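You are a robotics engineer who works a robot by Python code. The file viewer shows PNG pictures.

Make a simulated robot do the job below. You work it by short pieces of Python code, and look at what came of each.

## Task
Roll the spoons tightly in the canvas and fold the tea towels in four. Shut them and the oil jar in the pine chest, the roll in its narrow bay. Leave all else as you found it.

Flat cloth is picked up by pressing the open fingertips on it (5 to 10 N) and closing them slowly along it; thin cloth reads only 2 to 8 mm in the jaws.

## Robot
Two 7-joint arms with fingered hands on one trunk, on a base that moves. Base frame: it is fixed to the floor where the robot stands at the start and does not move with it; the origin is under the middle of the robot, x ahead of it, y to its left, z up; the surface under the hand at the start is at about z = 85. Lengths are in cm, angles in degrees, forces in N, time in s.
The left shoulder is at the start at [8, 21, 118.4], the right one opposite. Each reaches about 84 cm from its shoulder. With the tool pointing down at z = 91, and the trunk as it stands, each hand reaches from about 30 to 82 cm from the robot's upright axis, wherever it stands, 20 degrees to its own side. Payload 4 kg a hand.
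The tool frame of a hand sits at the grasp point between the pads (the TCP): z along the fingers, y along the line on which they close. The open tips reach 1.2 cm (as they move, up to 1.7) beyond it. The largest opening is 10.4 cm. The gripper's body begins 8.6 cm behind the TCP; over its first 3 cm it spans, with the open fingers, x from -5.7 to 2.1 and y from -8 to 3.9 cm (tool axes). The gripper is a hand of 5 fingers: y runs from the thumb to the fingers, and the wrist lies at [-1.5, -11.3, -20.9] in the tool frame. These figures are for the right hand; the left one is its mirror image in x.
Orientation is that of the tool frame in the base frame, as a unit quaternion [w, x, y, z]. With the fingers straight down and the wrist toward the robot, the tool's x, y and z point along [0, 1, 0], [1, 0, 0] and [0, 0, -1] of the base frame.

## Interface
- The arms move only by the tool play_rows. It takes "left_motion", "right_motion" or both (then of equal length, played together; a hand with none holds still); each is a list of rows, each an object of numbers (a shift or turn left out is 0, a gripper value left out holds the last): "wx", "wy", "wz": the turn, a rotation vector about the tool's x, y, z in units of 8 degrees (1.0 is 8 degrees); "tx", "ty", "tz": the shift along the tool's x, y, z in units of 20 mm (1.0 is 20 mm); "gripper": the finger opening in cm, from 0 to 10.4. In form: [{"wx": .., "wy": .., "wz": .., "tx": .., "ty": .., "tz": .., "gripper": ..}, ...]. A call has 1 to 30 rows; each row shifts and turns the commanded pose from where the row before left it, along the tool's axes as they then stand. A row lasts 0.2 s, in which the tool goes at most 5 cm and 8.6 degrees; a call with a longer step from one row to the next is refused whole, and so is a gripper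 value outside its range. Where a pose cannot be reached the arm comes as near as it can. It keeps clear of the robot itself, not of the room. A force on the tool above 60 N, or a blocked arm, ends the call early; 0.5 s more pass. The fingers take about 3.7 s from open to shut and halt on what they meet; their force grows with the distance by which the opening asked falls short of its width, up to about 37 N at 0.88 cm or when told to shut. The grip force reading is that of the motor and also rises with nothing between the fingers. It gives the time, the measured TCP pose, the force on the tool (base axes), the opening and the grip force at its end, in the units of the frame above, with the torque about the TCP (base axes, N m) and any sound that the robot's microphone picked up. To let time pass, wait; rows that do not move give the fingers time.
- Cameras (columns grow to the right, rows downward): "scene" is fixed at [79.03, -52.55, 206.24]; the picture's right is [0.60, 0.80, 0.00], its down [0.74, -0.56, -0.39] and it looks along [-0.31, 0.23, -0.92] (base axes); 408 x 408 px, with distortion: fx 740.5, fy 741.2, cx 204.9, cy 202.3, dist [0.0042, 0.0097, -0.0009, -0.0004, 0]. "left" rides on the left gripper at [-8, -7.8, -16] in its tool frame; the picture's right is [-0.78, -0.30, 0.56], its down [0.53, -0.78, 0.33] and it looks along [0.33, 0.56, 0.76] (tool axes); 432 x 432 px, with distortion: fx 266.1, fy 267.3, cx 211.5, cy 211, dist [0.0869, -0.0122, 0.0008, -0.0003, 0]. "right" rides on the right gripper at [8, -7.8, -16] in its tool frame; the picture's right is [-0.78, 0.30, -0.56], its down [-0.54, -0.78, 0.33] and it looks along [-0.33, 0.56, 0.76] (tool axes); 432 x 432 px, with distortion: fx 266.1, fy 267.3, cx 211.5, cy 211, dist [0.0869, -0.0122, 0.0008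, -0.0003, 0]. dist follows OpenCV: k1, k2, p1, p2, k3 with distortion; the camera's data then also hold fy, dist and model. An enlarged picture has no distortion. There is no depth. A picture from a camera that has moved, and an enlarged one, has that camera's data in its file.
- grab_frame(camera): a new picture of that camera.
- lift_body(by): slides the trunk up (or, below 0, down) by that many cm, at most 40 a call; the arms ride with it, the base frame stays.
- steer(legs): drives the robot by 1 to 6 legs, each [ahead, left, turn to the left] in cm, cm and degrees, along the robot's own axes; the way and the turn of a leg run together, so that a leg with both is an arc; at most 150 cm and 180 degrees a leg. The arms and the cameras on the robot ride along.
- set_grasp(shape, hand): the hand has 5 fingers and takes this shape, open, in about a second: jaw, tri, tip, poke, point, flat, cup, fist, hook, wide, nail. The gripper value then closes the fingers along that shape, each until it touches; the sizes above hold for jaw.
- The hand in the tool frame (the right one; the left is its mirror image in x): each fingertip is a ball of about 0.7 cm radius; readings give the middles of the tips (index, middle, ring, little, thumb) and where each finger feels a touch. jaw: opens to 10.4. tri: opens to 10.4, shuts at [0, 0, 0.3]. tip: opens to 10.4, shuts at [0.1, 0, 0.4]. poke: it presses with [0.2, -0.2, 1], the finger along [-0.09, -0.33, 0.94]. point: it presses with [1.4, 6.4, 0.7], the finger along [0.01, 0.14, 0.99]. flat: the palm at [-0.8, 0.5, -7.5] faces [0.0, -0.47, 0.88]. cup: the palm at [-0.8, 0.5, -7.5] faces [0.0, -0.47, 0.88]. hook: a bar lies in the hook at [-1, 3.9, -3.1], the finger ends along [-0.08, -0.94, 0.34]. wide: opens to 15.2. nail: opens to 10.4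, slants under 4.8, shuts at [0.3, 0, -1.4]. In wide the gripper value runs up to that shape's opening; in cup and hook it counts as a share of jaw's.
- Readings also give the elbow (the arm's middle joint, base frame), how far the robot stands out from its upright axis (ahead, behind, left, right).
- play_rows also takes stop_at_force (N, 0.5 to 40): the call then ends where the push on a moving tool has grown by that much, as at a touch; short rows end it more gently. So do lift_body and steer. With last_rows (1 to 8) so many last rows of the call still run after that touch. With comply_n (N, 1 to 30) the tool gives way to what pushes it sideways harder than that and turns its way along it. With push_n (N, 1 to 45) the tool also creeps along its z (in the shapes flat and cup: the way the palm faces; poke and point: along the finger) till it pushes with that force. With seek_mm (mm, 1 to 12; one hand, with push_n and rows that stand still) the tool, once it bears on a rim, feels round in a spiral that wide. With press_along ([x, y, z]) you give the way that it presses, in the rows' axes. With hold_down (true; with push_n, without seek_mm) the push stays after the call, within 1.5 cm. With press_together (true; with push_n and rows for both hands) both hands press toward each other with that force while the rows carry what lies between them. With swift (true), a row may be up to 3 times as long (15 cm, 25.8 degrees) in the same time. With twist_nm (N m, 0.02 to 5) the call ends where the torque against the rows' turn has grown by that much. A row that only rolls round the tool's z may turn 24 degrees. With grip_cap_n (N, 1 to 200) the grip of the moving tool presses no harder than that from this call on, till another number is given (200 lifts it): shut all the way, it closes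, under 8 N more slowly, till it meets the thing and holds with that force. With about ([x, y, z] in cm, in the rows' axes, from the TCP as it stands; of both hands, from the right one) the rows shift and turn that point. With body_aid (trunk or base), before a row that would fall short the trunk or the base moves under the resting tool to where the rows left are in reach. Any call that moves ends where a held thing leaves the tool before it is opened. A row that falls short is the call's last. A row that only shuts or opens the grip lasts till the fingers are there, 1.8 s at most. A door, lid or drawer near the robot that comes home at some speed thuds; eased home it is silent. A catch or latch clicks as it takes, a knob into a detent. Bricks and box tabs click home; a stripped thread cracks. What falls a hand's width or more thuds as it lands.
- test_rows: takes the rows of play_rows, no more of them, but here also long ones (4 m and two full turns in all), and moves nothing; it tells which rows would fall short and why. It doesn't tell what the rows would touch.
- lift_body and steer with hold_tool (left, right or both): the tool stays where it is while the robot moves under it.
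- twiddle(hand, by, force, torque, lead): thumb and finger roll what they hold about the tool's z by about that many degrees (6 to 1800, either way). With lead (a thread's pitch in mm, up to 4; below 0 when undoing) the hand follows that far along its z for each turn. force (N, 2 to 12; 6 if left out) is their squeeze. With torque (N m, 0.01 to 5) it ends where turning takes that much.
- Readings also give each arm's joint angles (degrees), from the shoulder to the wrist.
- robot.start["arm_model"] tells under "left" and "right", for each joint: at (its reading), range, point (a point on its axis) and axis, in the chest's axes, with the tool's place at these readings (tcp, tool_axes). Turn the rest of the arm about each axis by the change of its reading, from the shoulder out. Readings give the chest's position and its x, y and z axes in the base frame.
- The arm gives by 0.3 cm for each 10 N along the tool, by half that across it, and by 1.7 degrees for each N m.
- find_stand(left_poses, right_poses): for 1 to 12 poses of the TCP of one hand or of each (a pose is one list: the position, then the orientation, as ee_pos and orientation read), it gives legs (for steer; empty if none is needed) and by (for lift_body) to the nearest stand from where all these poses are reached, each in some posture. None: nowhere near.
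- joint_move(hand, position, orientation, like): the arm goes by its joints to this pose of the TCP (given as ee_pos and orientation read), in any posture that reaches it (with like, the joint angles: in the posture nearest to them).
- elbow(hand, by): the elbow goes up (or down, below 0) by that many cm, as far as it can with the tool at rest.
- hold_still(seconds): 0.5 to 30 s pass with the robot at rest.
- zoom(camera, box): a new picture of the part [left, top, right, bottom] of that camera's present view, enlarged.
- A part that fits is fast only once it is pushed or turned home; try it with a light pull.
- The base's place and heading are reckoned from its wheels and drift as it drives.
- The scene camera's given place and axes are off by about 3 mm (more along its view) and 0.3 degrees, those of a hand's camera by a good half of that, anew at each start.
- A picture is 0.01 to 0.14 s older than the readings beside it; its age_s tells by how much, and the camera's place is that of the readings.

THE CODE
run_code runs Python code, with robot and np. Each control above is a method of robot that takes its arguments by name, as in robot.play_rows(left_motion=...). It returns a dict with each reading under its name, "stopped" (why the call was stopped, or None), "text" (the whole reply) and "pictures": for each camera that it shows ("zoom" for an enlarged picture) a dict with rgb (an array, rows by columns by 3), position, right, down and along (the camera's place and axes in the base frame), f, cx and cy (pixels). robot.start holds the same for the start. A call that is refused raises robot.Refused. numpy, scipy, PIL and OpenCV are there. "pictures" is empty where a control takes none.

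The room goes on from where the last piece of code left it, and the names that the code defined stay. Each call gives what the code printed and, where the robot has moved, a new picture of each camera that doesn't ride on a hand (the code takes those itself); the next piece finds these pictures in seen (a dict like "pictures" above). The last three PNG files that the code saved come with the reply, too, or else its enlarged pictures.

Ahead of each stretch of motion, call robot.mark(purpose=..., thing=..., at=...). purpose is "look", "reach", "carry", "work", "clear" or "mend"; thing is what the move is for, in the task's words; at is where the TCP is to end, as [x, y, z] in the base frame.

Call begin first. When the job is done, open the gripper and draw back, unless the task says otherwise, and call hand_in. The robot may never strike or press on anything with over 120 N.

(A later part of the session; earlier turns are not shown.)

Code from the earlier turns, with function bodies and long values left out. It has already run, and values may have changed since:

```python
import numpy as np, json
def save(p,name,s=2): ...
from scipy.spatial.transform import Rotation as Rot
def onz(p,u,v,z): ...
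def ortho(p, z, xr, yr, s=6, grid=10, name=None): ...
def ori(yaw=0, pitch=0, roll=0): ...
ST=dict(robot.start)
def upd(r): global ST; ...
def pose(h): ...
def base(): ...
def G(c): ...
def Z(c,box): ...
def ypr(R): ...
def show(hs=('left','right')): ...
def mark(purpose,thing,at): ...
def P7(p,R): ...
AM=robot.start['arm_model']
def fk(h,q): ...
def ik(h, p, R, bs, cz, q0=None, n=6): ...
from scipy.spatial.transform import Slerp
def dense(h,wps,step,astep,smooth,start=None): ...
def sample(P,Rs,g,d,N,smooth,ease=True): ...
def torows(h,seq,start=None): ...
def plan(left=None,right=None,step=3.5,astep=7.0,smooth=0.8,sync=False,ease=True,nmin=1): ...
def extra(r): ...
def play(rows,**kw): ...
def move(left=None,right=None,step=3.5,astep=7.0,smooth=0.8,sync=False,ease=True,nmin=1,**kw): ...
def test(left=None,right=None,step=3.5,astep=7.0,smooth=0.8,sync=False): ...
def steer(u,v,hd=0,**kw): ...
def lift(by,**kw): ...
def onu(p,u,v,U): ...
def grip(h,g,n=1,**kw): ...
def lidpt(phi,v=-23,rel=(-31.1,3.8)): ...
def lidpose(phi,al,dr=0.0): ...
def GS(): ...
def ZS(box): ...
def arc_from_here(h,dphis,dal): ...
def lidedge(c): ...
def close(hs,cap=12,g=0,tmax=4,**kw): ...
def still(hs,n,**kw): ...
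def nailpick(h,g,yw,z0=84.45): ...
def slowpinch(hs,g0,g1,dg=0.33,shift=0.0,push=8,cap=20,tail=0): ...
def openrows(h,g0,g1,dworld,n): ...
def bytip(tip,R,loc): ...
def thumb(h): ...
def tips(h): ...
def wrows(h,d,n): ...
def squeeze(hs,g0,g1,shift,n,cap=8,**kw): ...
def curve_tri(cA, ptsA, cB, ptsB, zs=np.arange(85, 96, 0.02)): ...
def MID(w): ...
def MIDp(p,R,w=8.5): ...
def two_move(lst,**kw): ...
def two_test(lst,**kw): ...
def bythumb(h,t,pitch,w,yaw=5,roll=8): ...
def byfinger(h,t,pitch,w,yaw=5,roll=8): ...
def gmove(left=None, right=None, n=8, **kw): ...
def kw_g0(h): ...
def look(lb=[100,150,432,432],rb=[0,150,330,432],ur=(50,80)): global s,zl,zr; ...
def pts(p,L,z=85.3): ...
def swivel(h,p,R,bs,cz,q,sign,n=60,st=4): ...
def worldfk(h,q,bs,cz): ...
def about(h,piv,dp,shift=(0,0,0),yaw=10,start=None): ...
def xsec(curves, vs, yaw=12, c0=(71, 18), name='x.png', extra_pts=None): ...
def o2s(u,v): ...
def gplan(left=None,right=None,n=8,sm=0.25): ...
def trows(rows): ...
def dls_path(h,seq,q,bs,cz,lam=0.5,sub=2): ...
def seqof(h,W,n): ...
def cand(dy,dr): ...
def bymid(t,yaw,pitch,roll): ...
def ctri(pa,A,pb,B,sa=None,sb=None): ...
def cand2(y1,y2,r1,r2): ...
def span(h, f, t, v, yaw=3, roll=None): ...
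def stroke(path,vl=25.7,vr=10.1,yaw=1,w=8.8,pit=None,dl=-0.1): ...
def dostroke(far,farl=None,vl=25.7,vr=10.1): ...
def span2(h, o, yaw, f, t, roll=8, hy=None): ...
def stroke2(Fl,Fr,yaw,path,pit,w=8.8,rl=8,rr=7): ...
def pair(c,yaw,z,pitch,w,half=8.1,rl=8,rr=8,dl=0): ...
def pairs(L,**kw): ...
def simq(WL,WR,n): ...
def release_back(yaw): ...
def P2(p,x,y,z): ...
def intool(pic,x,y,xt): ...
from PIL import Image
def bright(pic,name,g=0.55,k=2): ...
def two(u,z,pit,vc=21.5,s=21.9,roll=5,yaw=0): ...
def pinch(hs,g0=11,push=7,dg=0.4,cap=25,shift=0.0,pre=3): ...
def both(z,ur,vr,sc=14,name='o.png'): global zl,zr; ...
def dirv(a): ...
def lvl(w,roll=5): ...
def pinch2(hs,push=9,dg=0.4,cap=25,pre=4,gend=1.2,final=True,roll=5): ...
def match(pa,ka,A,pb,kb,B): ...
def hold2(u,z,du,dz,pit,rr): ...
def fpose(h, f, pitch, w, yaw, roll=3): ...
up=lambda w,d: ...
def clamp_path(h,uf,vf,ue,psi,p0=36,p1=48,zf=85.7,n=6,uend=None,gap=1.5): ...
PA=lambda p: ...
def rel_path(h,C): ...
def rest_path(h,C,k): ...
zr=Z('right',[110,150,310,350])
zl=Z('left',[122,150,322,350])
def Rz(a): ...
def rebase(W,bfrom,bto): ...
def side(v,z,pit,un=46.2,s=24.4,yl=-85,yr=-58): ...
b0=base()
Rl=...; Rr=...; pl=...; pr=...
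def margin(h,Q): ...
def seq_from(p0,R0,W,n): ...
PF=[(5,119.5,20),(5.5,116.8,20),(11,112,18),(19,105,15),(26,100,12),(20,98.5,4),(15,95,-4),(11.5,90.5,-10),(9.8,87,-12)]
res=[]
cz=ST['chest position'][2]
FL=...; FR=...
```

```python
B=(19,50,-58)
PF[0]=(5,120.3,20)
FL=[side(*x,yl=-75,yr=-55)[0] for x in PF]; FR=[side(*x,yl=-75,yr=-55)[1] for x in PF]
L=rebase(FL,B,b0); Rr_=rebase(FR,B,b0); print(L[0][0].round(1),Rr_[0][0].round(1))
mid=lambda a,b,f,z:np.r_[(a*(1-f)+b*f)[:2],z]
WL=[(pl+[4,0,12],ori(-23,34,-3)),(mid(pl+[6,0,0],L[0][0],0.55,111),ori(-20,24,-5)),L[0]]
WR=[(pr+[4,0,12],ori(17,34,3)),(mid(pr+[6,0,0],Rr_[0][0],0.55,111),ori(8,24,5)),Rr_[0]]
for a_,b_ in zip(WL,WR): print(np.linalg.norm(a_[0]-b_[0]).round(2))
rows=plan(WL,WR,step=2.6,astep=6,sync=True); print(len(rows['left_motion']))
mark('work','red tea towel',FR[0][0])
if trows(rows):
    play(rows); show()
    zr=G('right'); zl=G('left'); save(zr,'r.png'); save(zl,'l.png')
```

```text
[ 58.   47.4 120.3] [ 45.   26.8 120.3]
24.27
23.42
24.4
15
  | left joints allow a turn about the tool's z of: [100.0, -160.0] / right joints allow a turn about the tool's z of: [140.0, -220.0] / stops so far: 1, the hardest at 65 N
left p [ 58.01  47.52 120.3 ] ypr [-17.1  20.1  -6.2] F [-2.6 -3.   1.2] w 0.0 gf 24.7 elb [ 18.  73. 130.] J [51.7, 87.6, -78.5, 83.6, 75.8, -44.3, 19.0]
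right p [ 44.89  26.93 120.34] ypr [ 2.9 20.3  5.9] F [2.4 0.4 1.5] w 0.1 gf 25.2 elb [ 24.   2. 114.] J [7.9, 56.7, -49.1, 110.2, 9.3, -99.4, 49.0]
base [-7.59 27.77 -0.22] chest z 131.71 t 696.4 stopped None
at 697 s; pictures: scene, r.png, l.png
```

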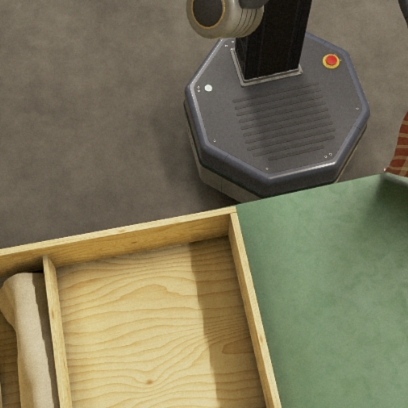

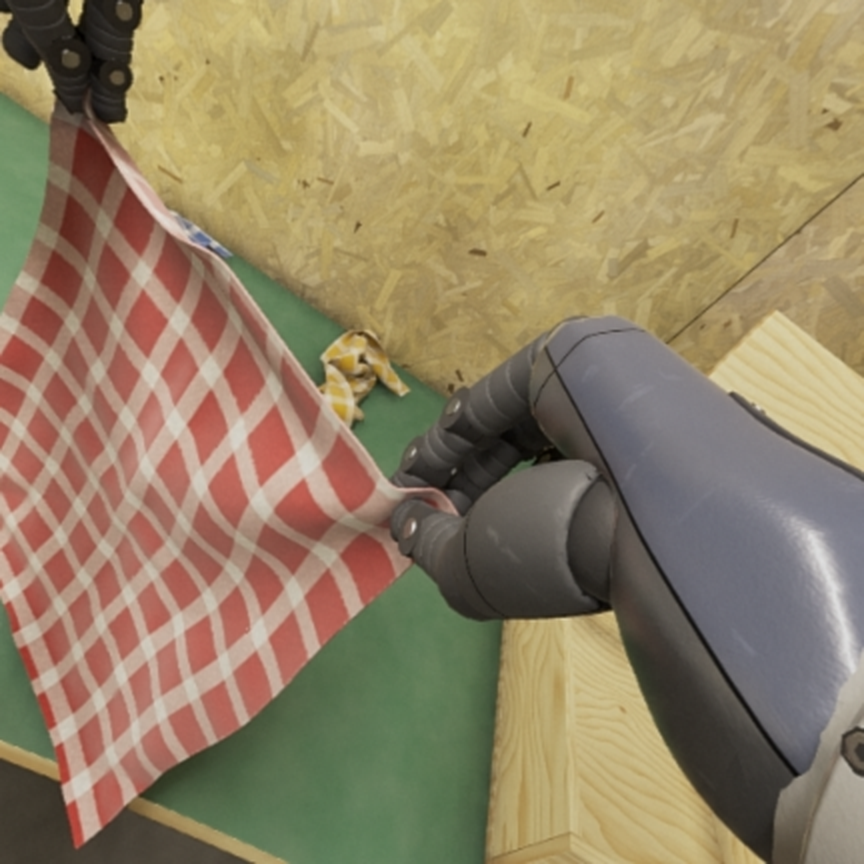

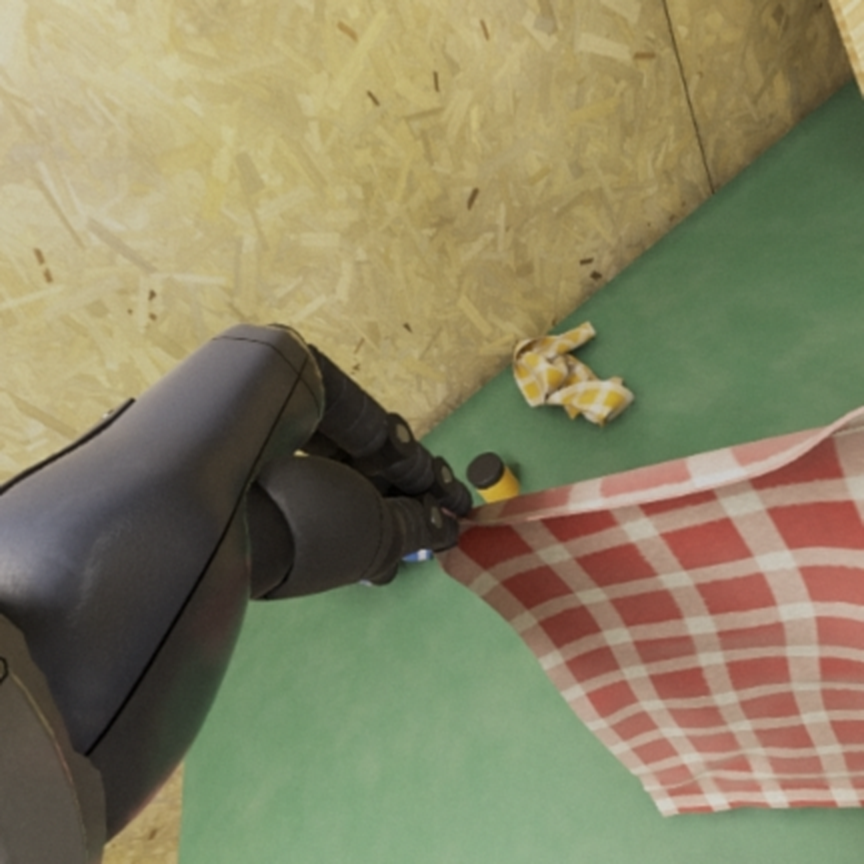

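```python
steer(*B); upd(robot.hold_still(seconds=1.0)); show()
zr=G('right'); zl=G('left'); save(zr,'r.png'); save(zl,'l.png')
```

```text
| stops so far: 1, the hardest at 65 N
left p [ 70.92   4.46 120.3 ] ypr [-74.8  20.2  -6.2] F [-1.9  1.5  2. ] w 0.0 gf 24.9 elb [ 71.  52. 130.] J [51.8, 87.6, -78.6, 83.7, 75.5, -44.3, 19.3]
right p [ 46.5    4.59 120.31] ypr [-54.9  20.3   5.8] F [ 0.1 -0.5  0.4] w 0.11 gf 24.7 elb [ 14.   9. 114.] J [8.0, 56.6, -49.1, 110.2, 9.3, -99.3, 48.9]
base [ 19.25  49.49 -58.12] chest z 131.71 t 703.0 stopped None
at 703 s; pictures: scene, r.png, l.png
```

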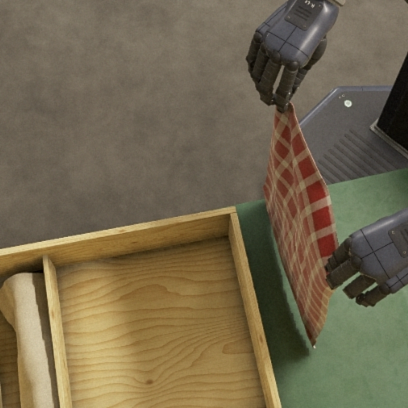

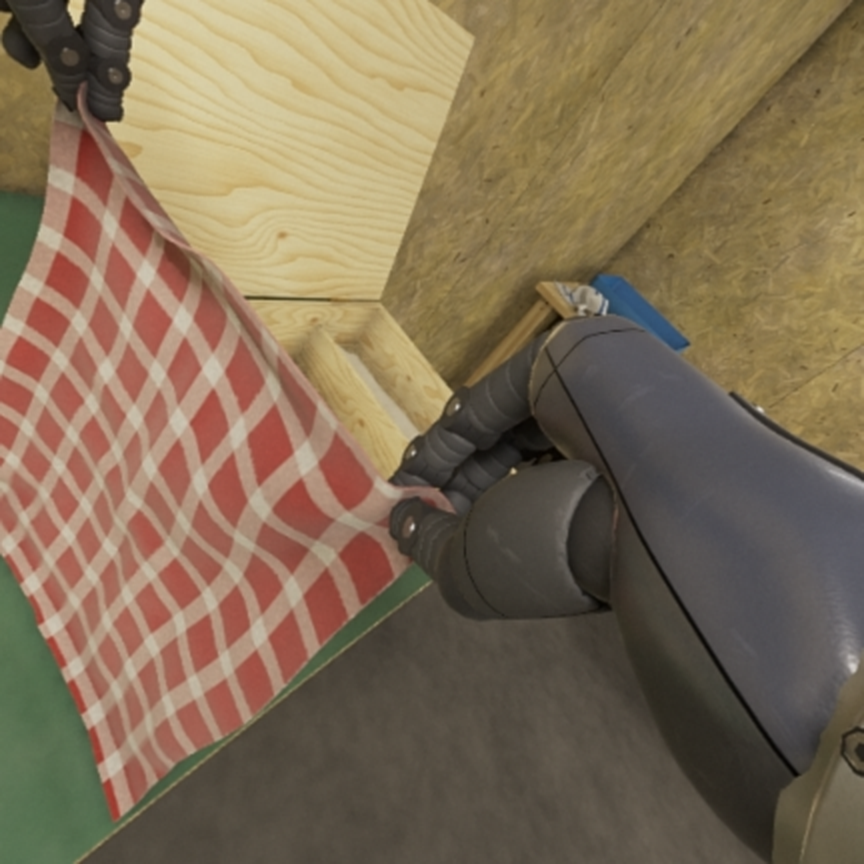

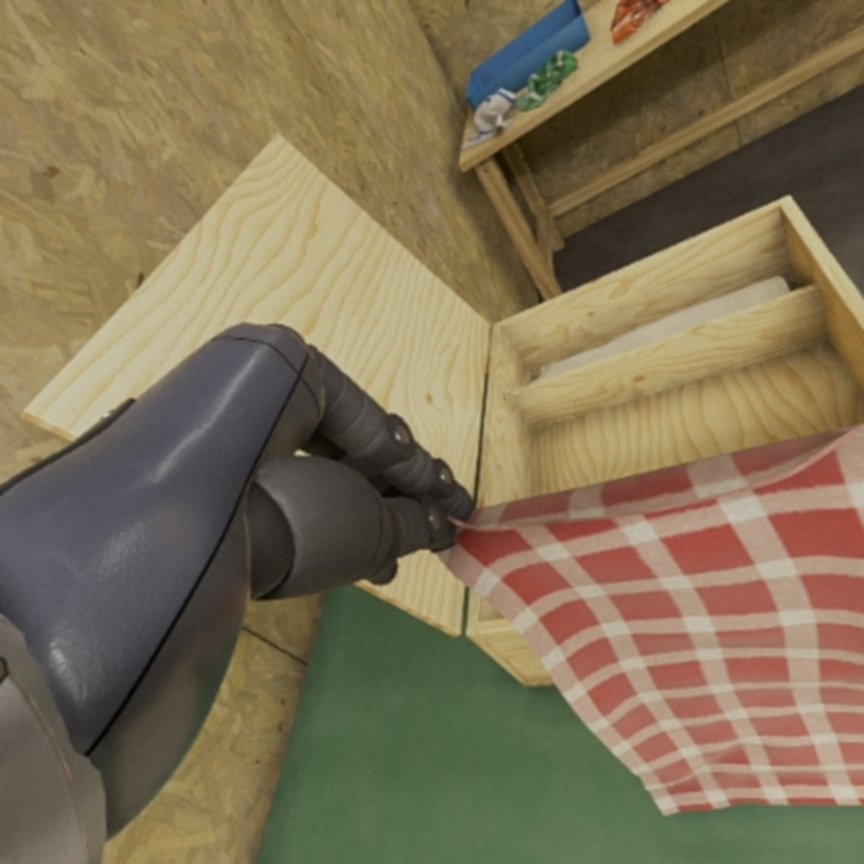

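```python
print('edge',onz(zr,80/2,861/2,85),onz(zr,428/2,582/2,85))
PF1=[(5.2,117.3,20),(11,112,18),(19,105,15),(26,100,12)]
WL=[side(*x,yl=-75,yr=-55)[0] for x in PF1]; WR=[side(*x,yl=-75,yr=-55)[1] for x in PF1]
rows=plan(WL,WR,step=1.8,astep=5,sync=True); print(len(rows['left_motion']))
mark('work','red tea towel',WR[-1][0])
if trows(rows):
    play(rows); show()
    s=GS(); zr=G('right'); zl=G('left')
    Image.fromarray(np.hstack([np.array(ortho(x,85.2,(40,78),(0,32),18,5)) for x in (zl,zr,s)])).save('o.png')
```

```text
edge [45.8   8.13 85.  ] [ 45.62 -30.33  85.  ]
18
  | left joints allow a turn about the tool's z of: [170.0, 0.0] / right joints allow a turn about the tool's z of: [30.0, -270.0] / stops so far: 1, the hardest at 65 N
left p [ 70.61  26.04 100.07] ypr [-75.4  12.   -5.9] F [-1.7  0.2  2.2] w 0.0 gf 25.2 elb [ 64.  71. 122.] J [92.2, 69.3, -104.7, 103.8, 76.3, -32.9, -5.8]
right p [ 46.17  25.93 100.02] ypr [-55.1  12.1   6. ] F [0.9 0.7 0.5] w 0.11 gf 25.0 elb [ 12.  20. 105.] J [-7.7, 26.6, -75.4, 108.1, -22.1, -99.9, 76.4]
base [ 19.24  49.48 -58.12] chest z 131.72 t 708.4 stopped None
at 708 s; pictures: scene, o.png
```

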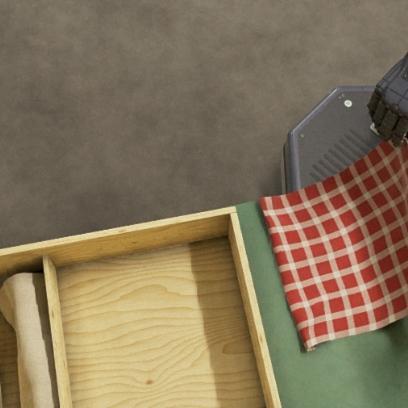

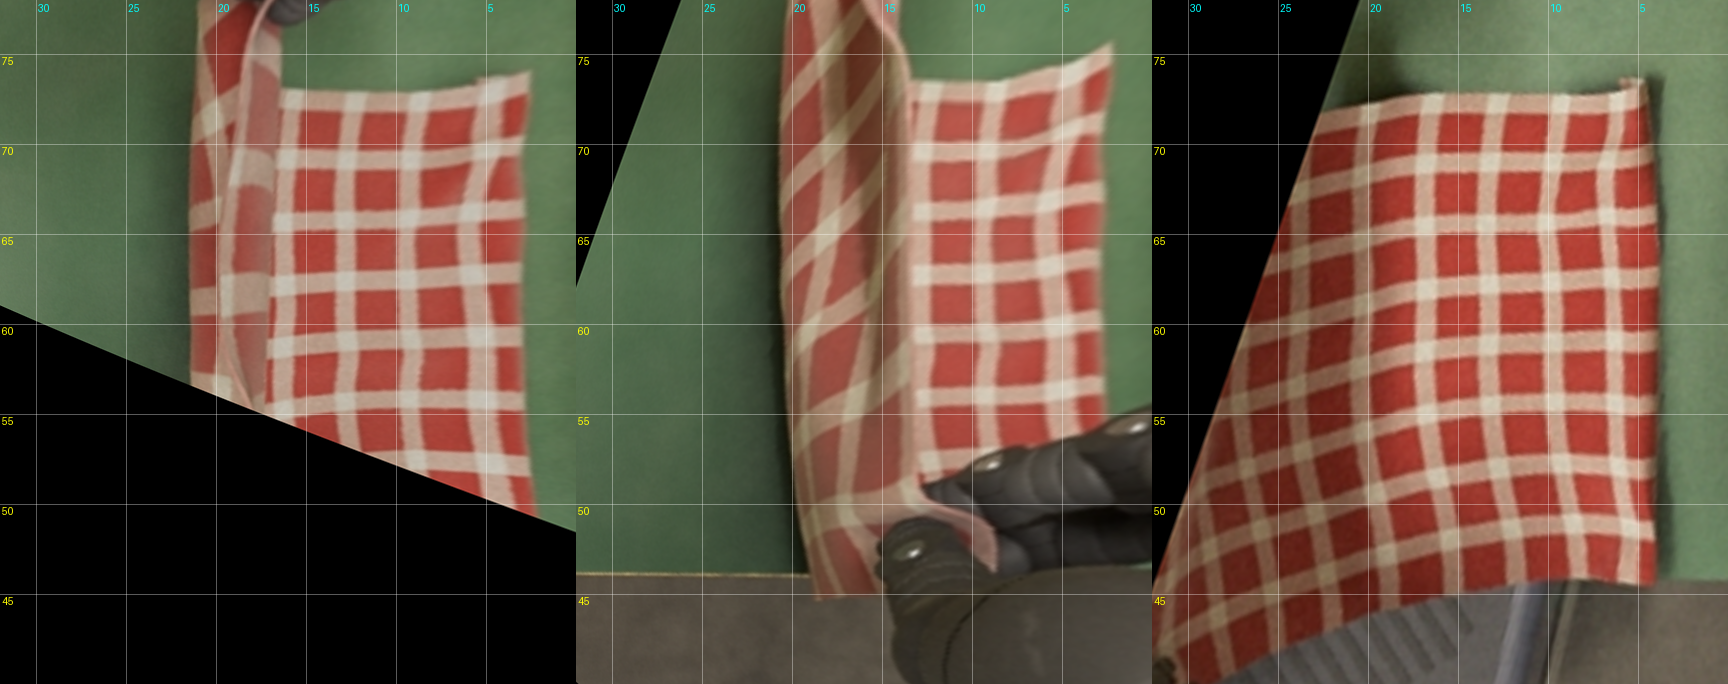

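```python
show(['left','right'])
print(base())
pl=G('left'); pr=G('right'); ps=GS()
save(pl,'a.png'); save(pr,'b.png'); save(ps,'c.png')
```

```text
left p [ 70.61  26.04 100.07] ypr [-75.4  12.   -5.9] F [-1.7  0.2  2.2] w 0.0 gf 25.2 elb [ 64.  71. 122.] J [92.2, 69.3, -104.7, 103.8, 76.3, -32.9, -5.8]
right p [ 46.17  25.93 100.02] ypr [-55.1  12.1   6. ] F [0.9 0.7 0.5] w 0.11 gf 25.0 elb [ 12.  20. 105.] J [-7.7, 26.6, -75.4, 108.1, -22.1, -99.9, 76.4]
base [ 19.24  49.48 -58.12] chest z 131.72 t 708.4 stopped None
(np.float64(19.236247371302436), np.float64(49.48206732817517), np.float64(-58.12))
at 708 s; pictures: a.png, b.png, c.png
```

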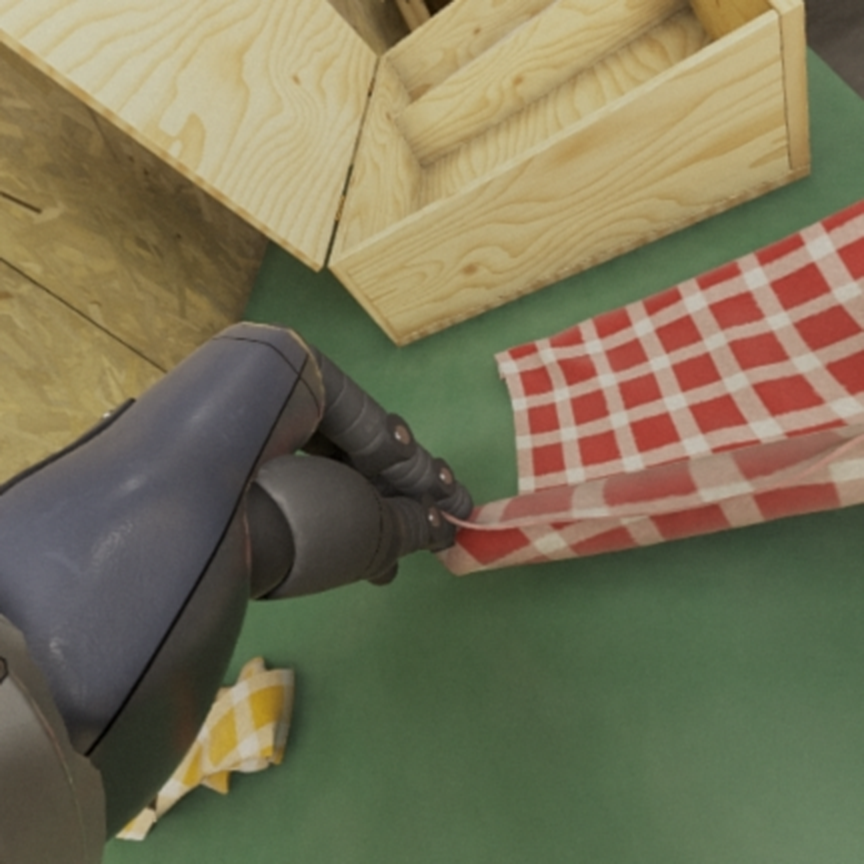

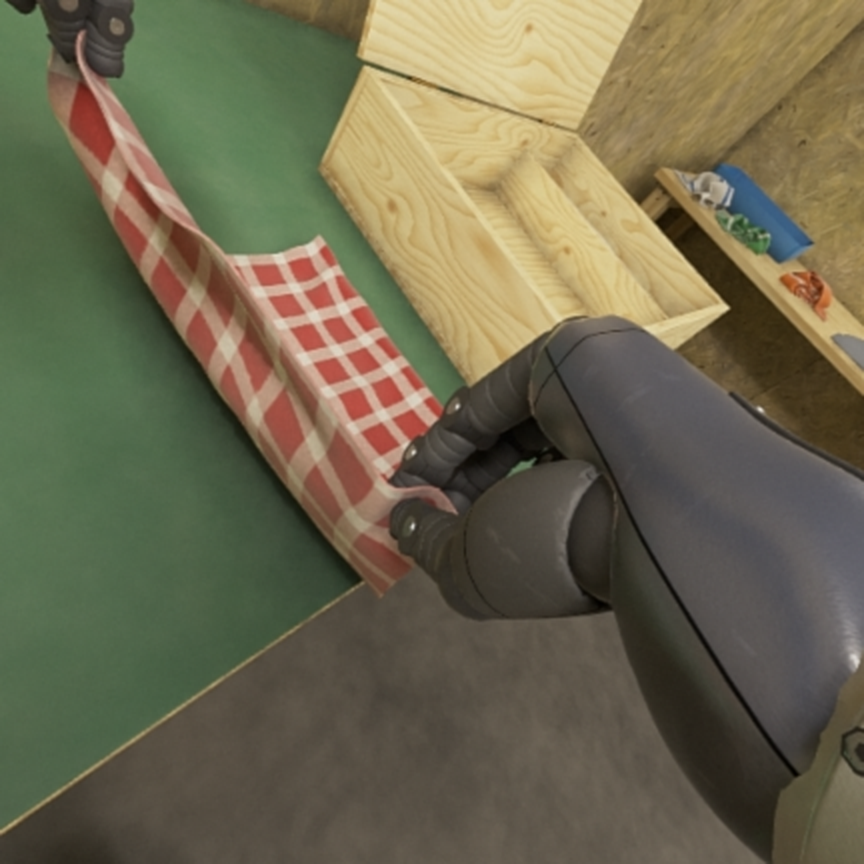

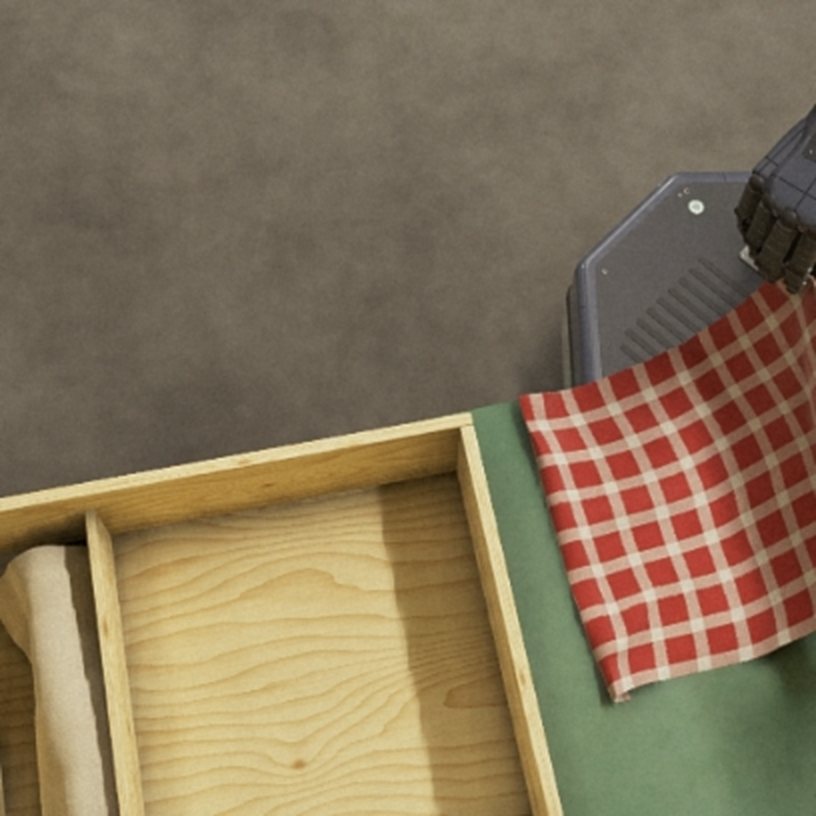

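```python
a=Z('left',[225,150,305,230]); save(a,'a.png')
b=ZS([270,300,350,380]); save(b,'b.png')
c=Z('right',[320,70,432,182]); save(c,'c.png')
print(a['rgb'].shape)
```

```text
(432, 432, 3)
at 708 s; pictures: a.png, b.png, c.png
```

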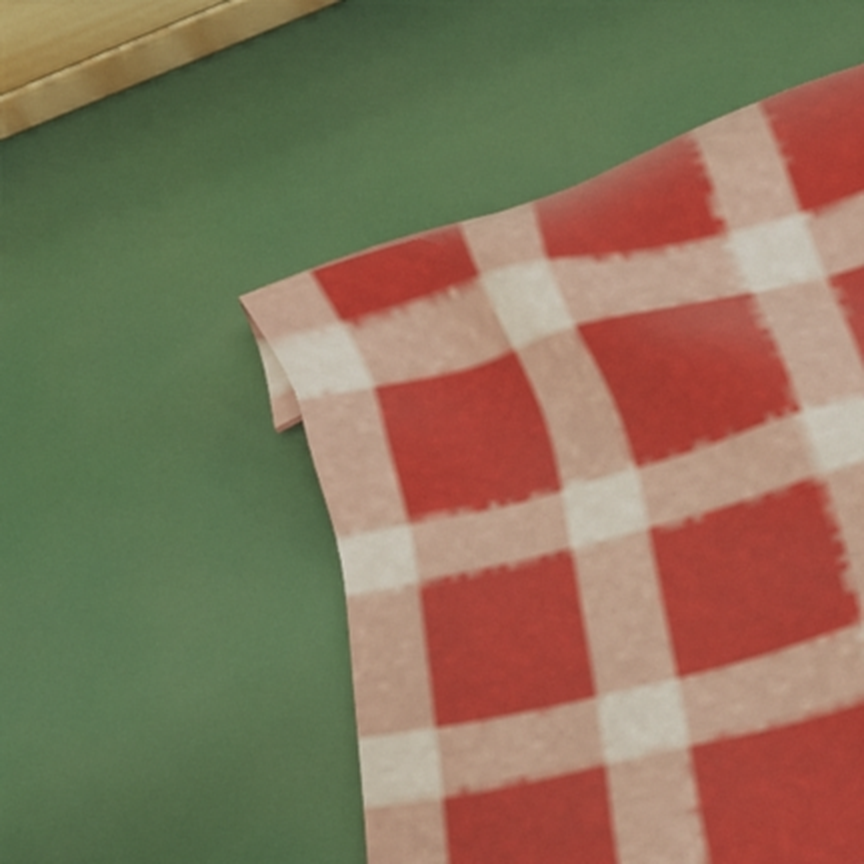

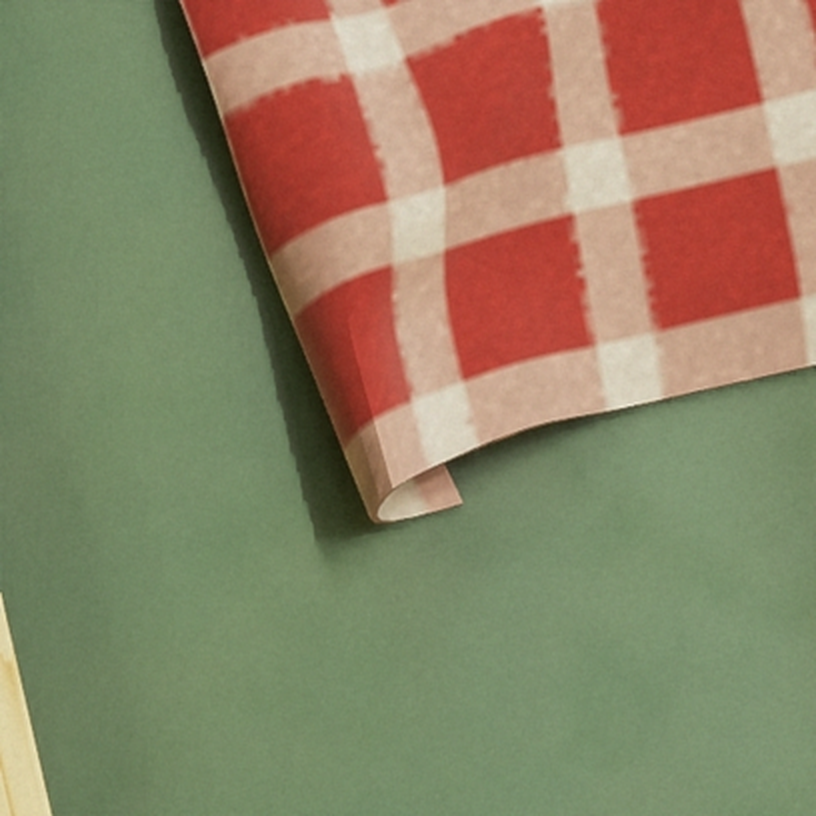

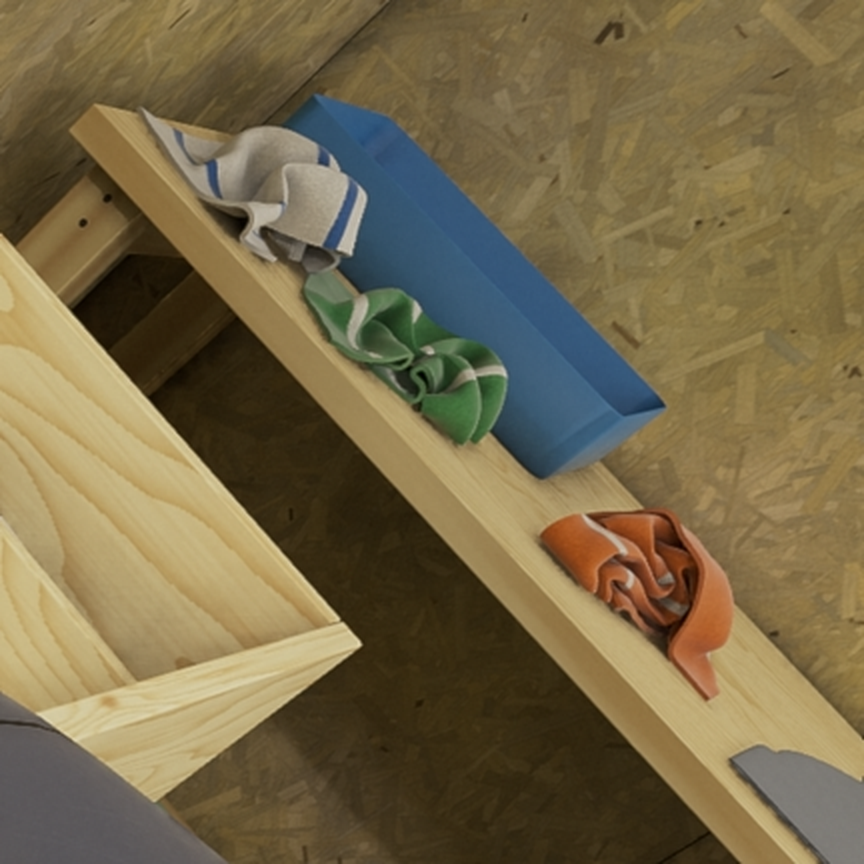

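```python
mark('work','red tea towel: draw the lower half out flat',(70.6,34,100))
b=base()
steer(b[0],b[1]+8,b[2])
show(['left','right'])
a=G('left'); save(a,'a.png')
b=ZS([258,190,408,340]); save(b,'b.png')
c=G('right'); save(c,'c.png')
```

```text
| stops so far: 1, the hardest at 65 N
left p [ 70.71  34.3  100.04] ypr [-75.2  12.1  -5.9] F [-1.4  0.7  1.3] w 0.0 gf 24.9 elb [ 64.  79. 122.] J [92.2, 69.3, -104.7, 103.8, 76.2, -32.9, -5.7]
right p [ 46.29  34.13 100.09] ypr [-54.9  12.3   6. ] F [1.3 1.2 0.6] w 0.11 gf 25.0 elb [ 13.  28. 105.] J [-7.8, 26.7, -75.4, 108.1, -22.1, -99.9, 76.4]
base [ 19.38  57.5  -58.02] chest z 131.72 t 710.2 stopped None
at 711 s; pictures: scene, a.png, b.png, c.png
```

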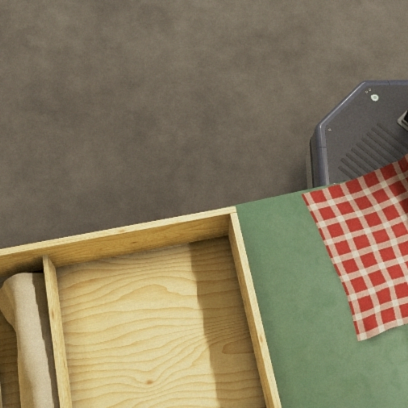

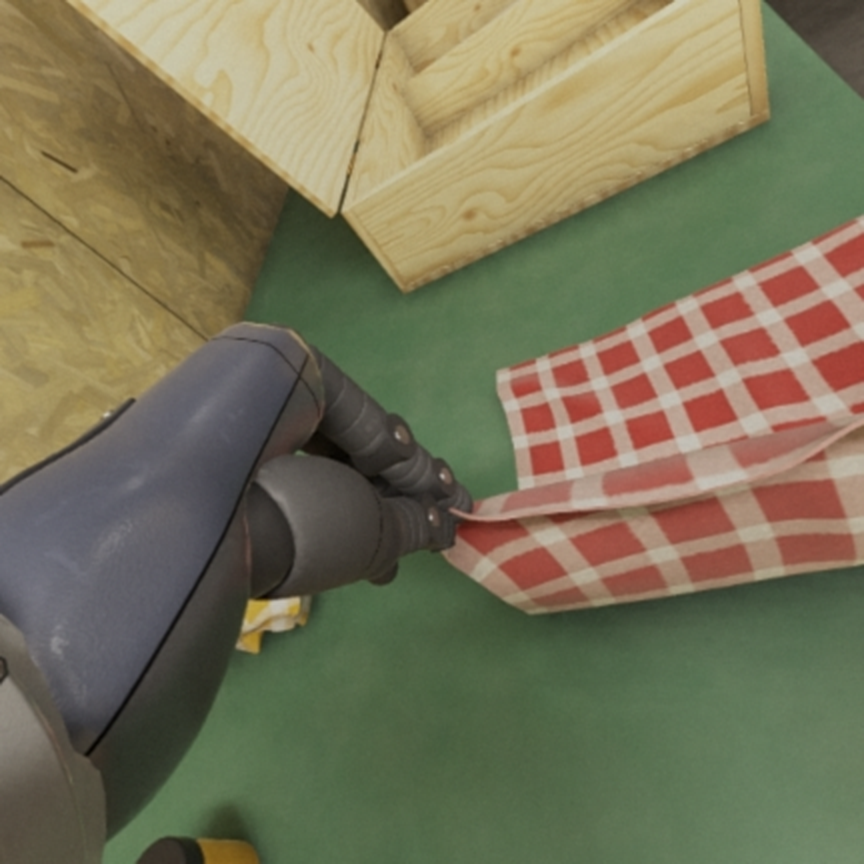

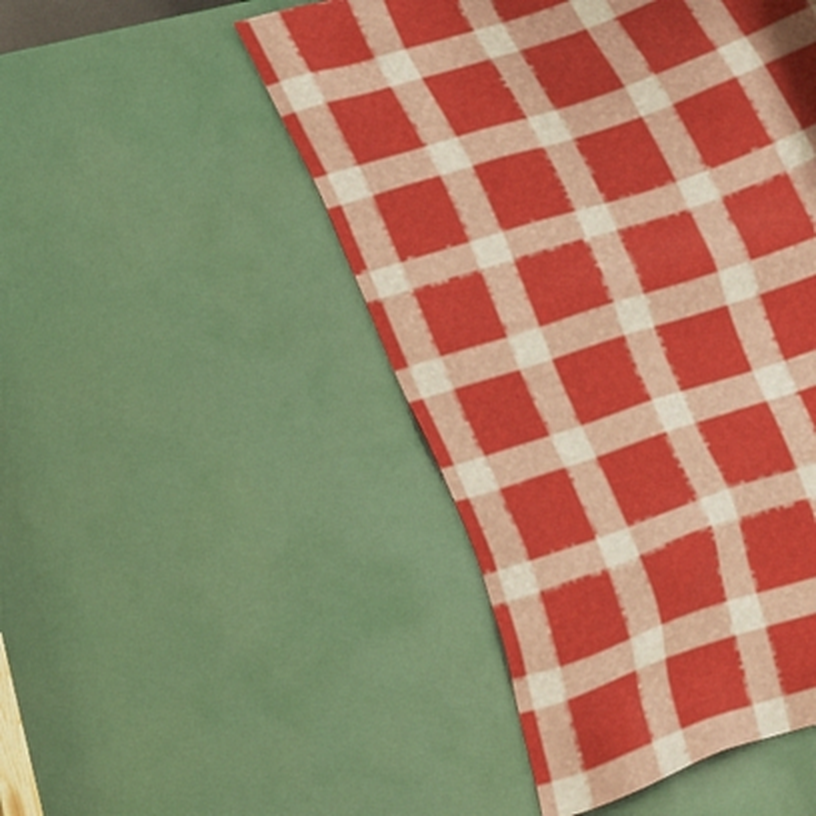

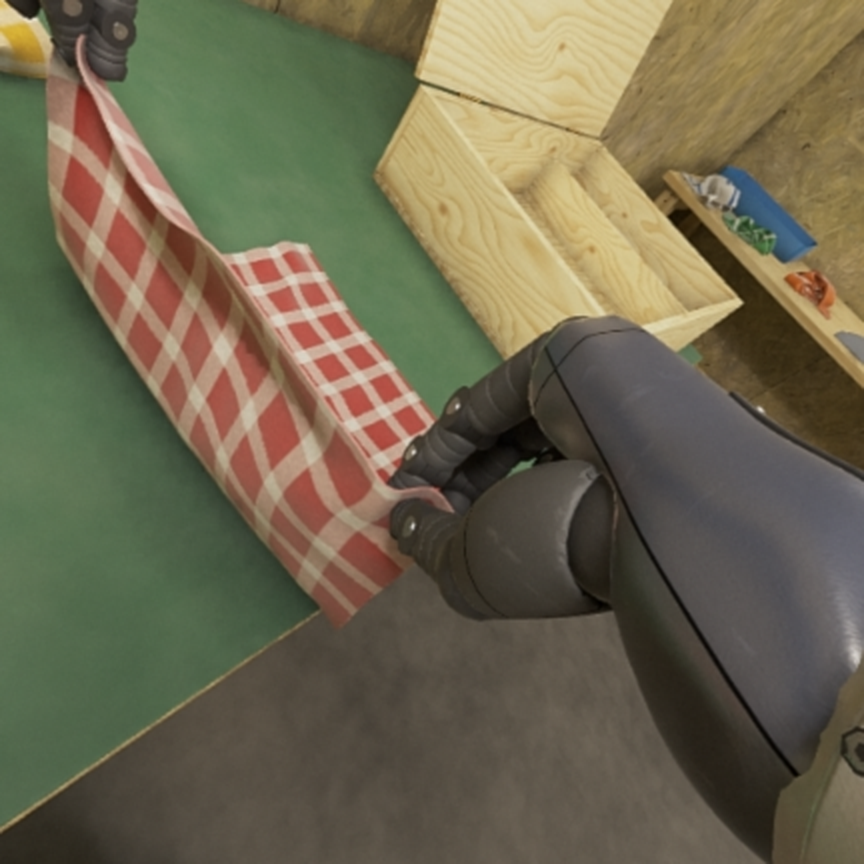

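```python
a=Z('left',[225,160,305,240]); save(a,'a.png')
b=ZS([330,290,408,368]); save(b,'b.png')
c=ZS([280,150,360,230]); save(c,'c.png')
for p,x,y in ((c,0,0),): pass
```

```text
at 711 s; pictures: a.png, b.png, c.png
```

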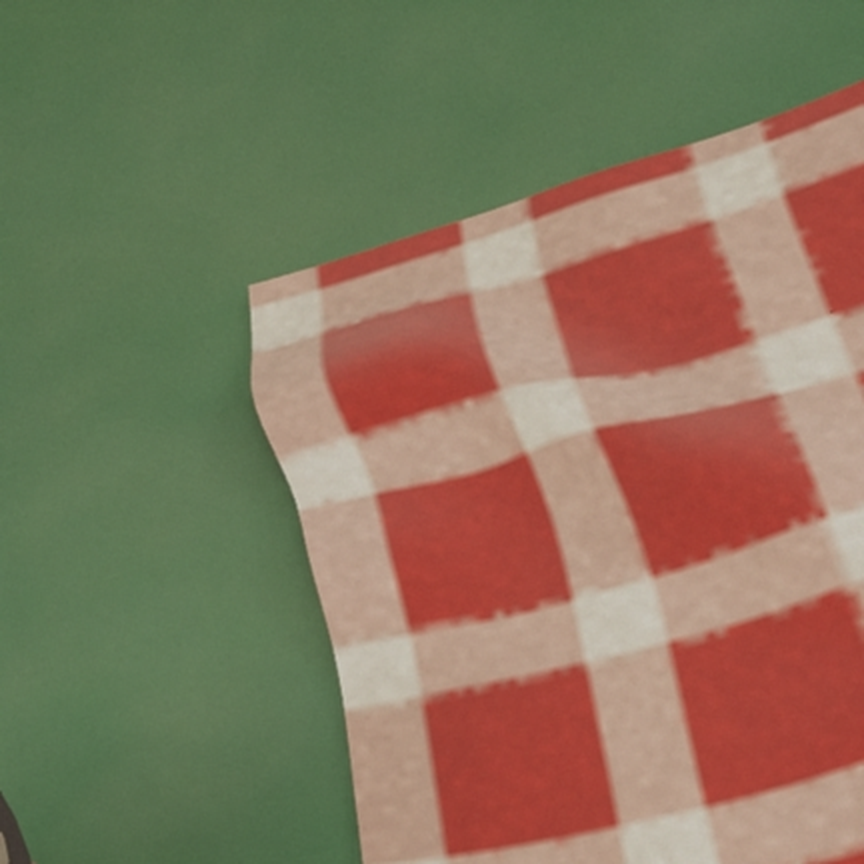

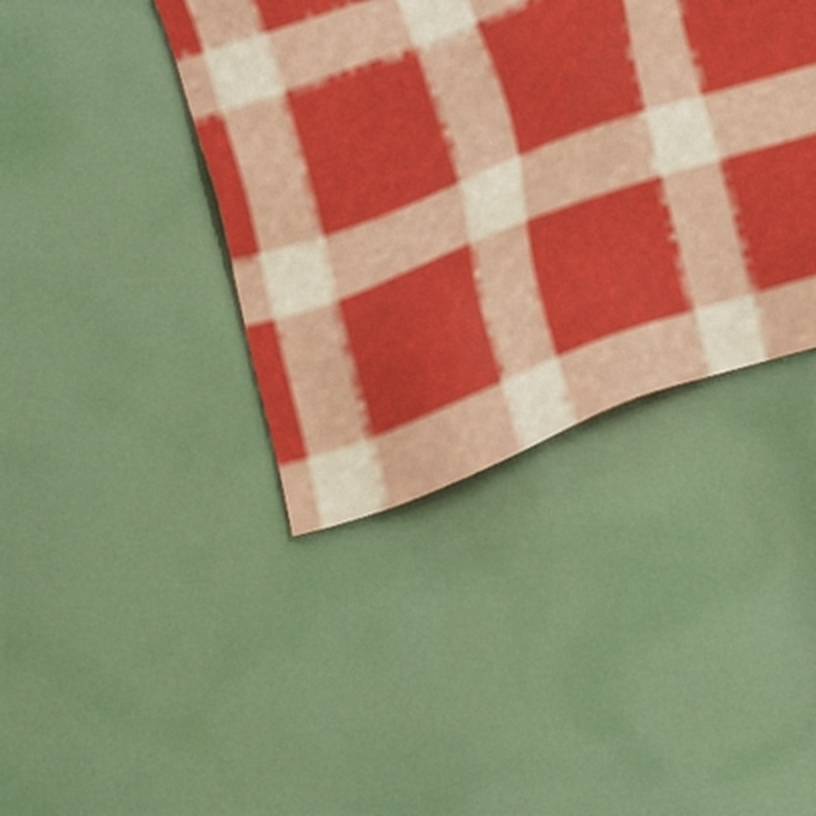

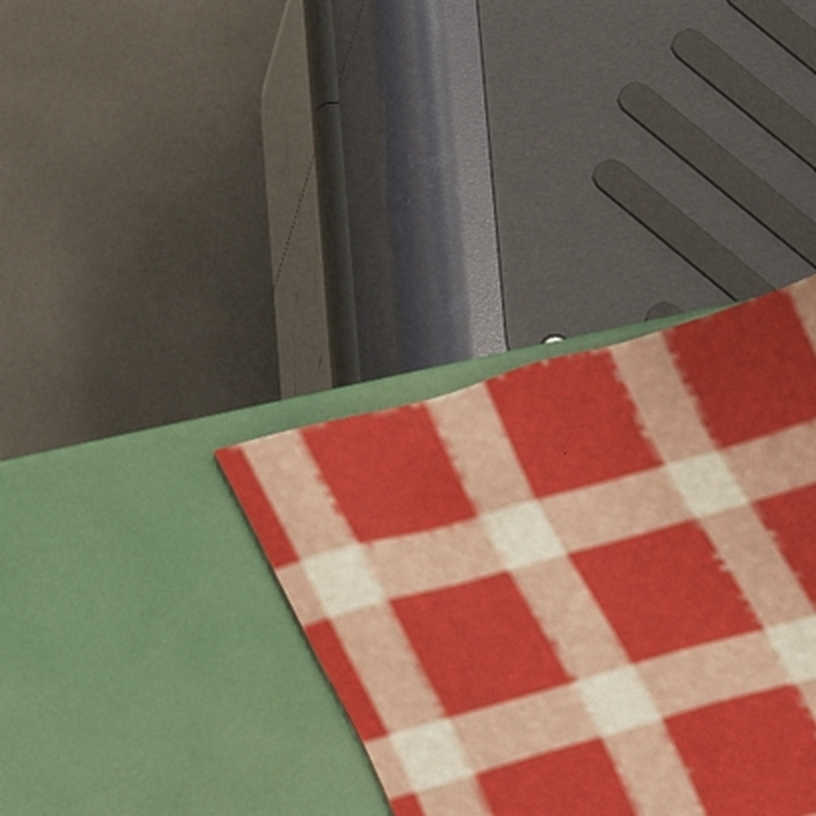

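```python
print('far corner left cam',onz(a,249/2,287/2,85.2).round(2))
print('far corner scene',onz(b,293/2,536/2,85.2).round(2))
print('near corner scene',onz(c,215/2,452/2,85.2).round(2), 'edge',onz(c,215/2,415/2,85).round(2),onz(c,600/2,330/2,85).round(2))
both(85.2,(40,82),(-6,44),12,'o.png')
pl=G('left'); pr=G('right'); save(pl,'a.png'); save(pr,'b.png')
```

```text
far corner left cam [74.12 13.   85.2 ]
far corner scene [74.08 13.32 85.2 ]
near corner scene [46.62 11.58 85.2 ] edge [45.86 11.83 85.  ] [45.86 18.88 85.  ]
at 711 s; pictures: o.png, a.png, b.png
```

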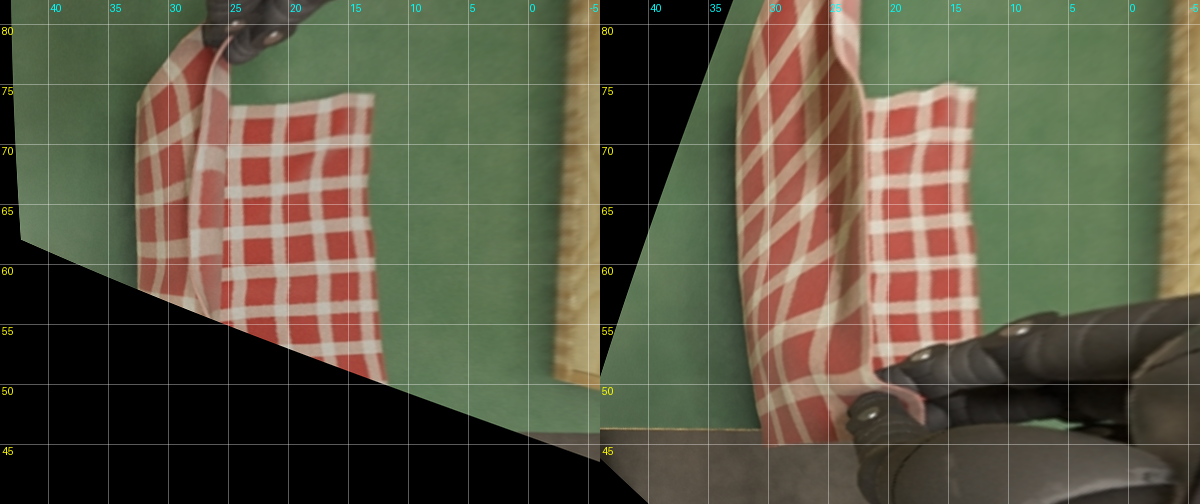

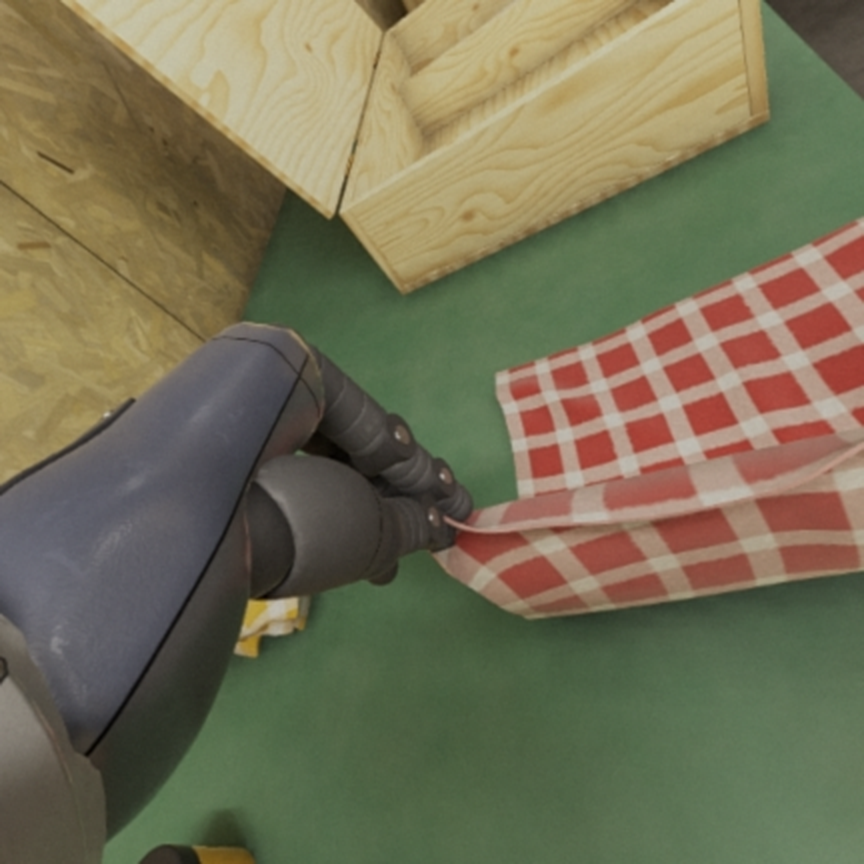

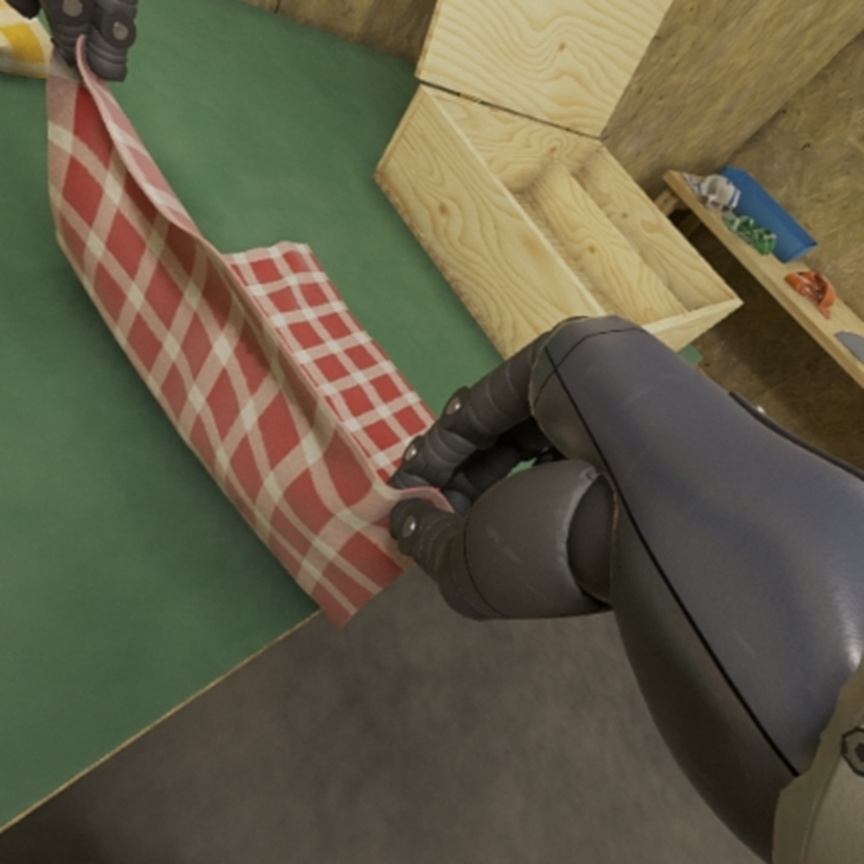

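```python
def side2(dv,z,pit,yl,yr,N=(46.5,11.3),F=(74.1,13.0),inn=1.7,inf=1.7):
    N=np.array(N);F=np.array(F); e=(F-N)/np.linalg.norm(F-N); n=np.array([-e[1],e[0]])
    r=N+e*inn+n*dv; l=F-e*inf+n*dv
    return (np.array([l[0],l[1],z]),ori(yl,pit,-6)),(np.array([r[0],r[1],z]),ori(yr,pit,6))
P=[side2(16.5,99.5,10,-76,-58),side2(12,98,3,-78,-62),side2(7.5,94.8,-5,-80,-66),side2(4,90.5,-11,-80,-68),side2(2.4,87.3,-14,-80,-68)]
WL=[p[0] for p in P]; WR=[p[1] for p in P]
for p in P: print(p[0][0].round(1),p[1][0].round(1))
simq(WL,WR,20)
rows=plan(WL,WR,step=2.2,sync=True); print(len(rows['left_motion']),trows(rows))
print(robot.start['arm_model']['right'].keys() if isinstance(robot.start['arm_model']['right'],dict) else robot.start['arm_model']['right'])
for h in('left','right'):
    am=robot.start['arm_model'][h]
    try: print([j['range'] for j in am['joints']])
    except Exception as e: print(e)
```

```text
[71.4 29.4 99.5] [47.2 27.9 99.5]
[71.7 24.9 98. ] [47.5 23.4 98. ]
[71.9 20.4 94.8] [47.7 18.9 94.8]
[72.2 16.9 90.5] [48.  15.4 90.5]
[72.3 15.3 87.3] [48.  13.8 87.3]
left
[[  79.   69. -101.   95.   74.  -35.    0.]
 [  65.   71.  -98.   84.   77.  -40.    1.]
 [  49.   72.  -96.   67.   83.  -46.   -3.]
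 [  35.   69.  -94.   47.   88.  -48.  -10.]
 [  25.   67.  -91.   32.   91.  -49.  -17.]]
right
[[  0.  29. -71. 105. -16. -94.  72.]
 [  2.  32. -64.  99.  -6. -92.  69.]
 [  4.  35. -59.  88.   4. -87.  66.]
 [  4.  37. -55.  76.  10. -80.  63.]
 [  3.  38. -54.  67.  14. -75.  60.]]
13 True
dict_keys(['at', 'range', 'point', 'axis', 'slides', 'tcp', 'tool_axes'])
'joints'
'joints'
at 711 s; pictures: scene
```

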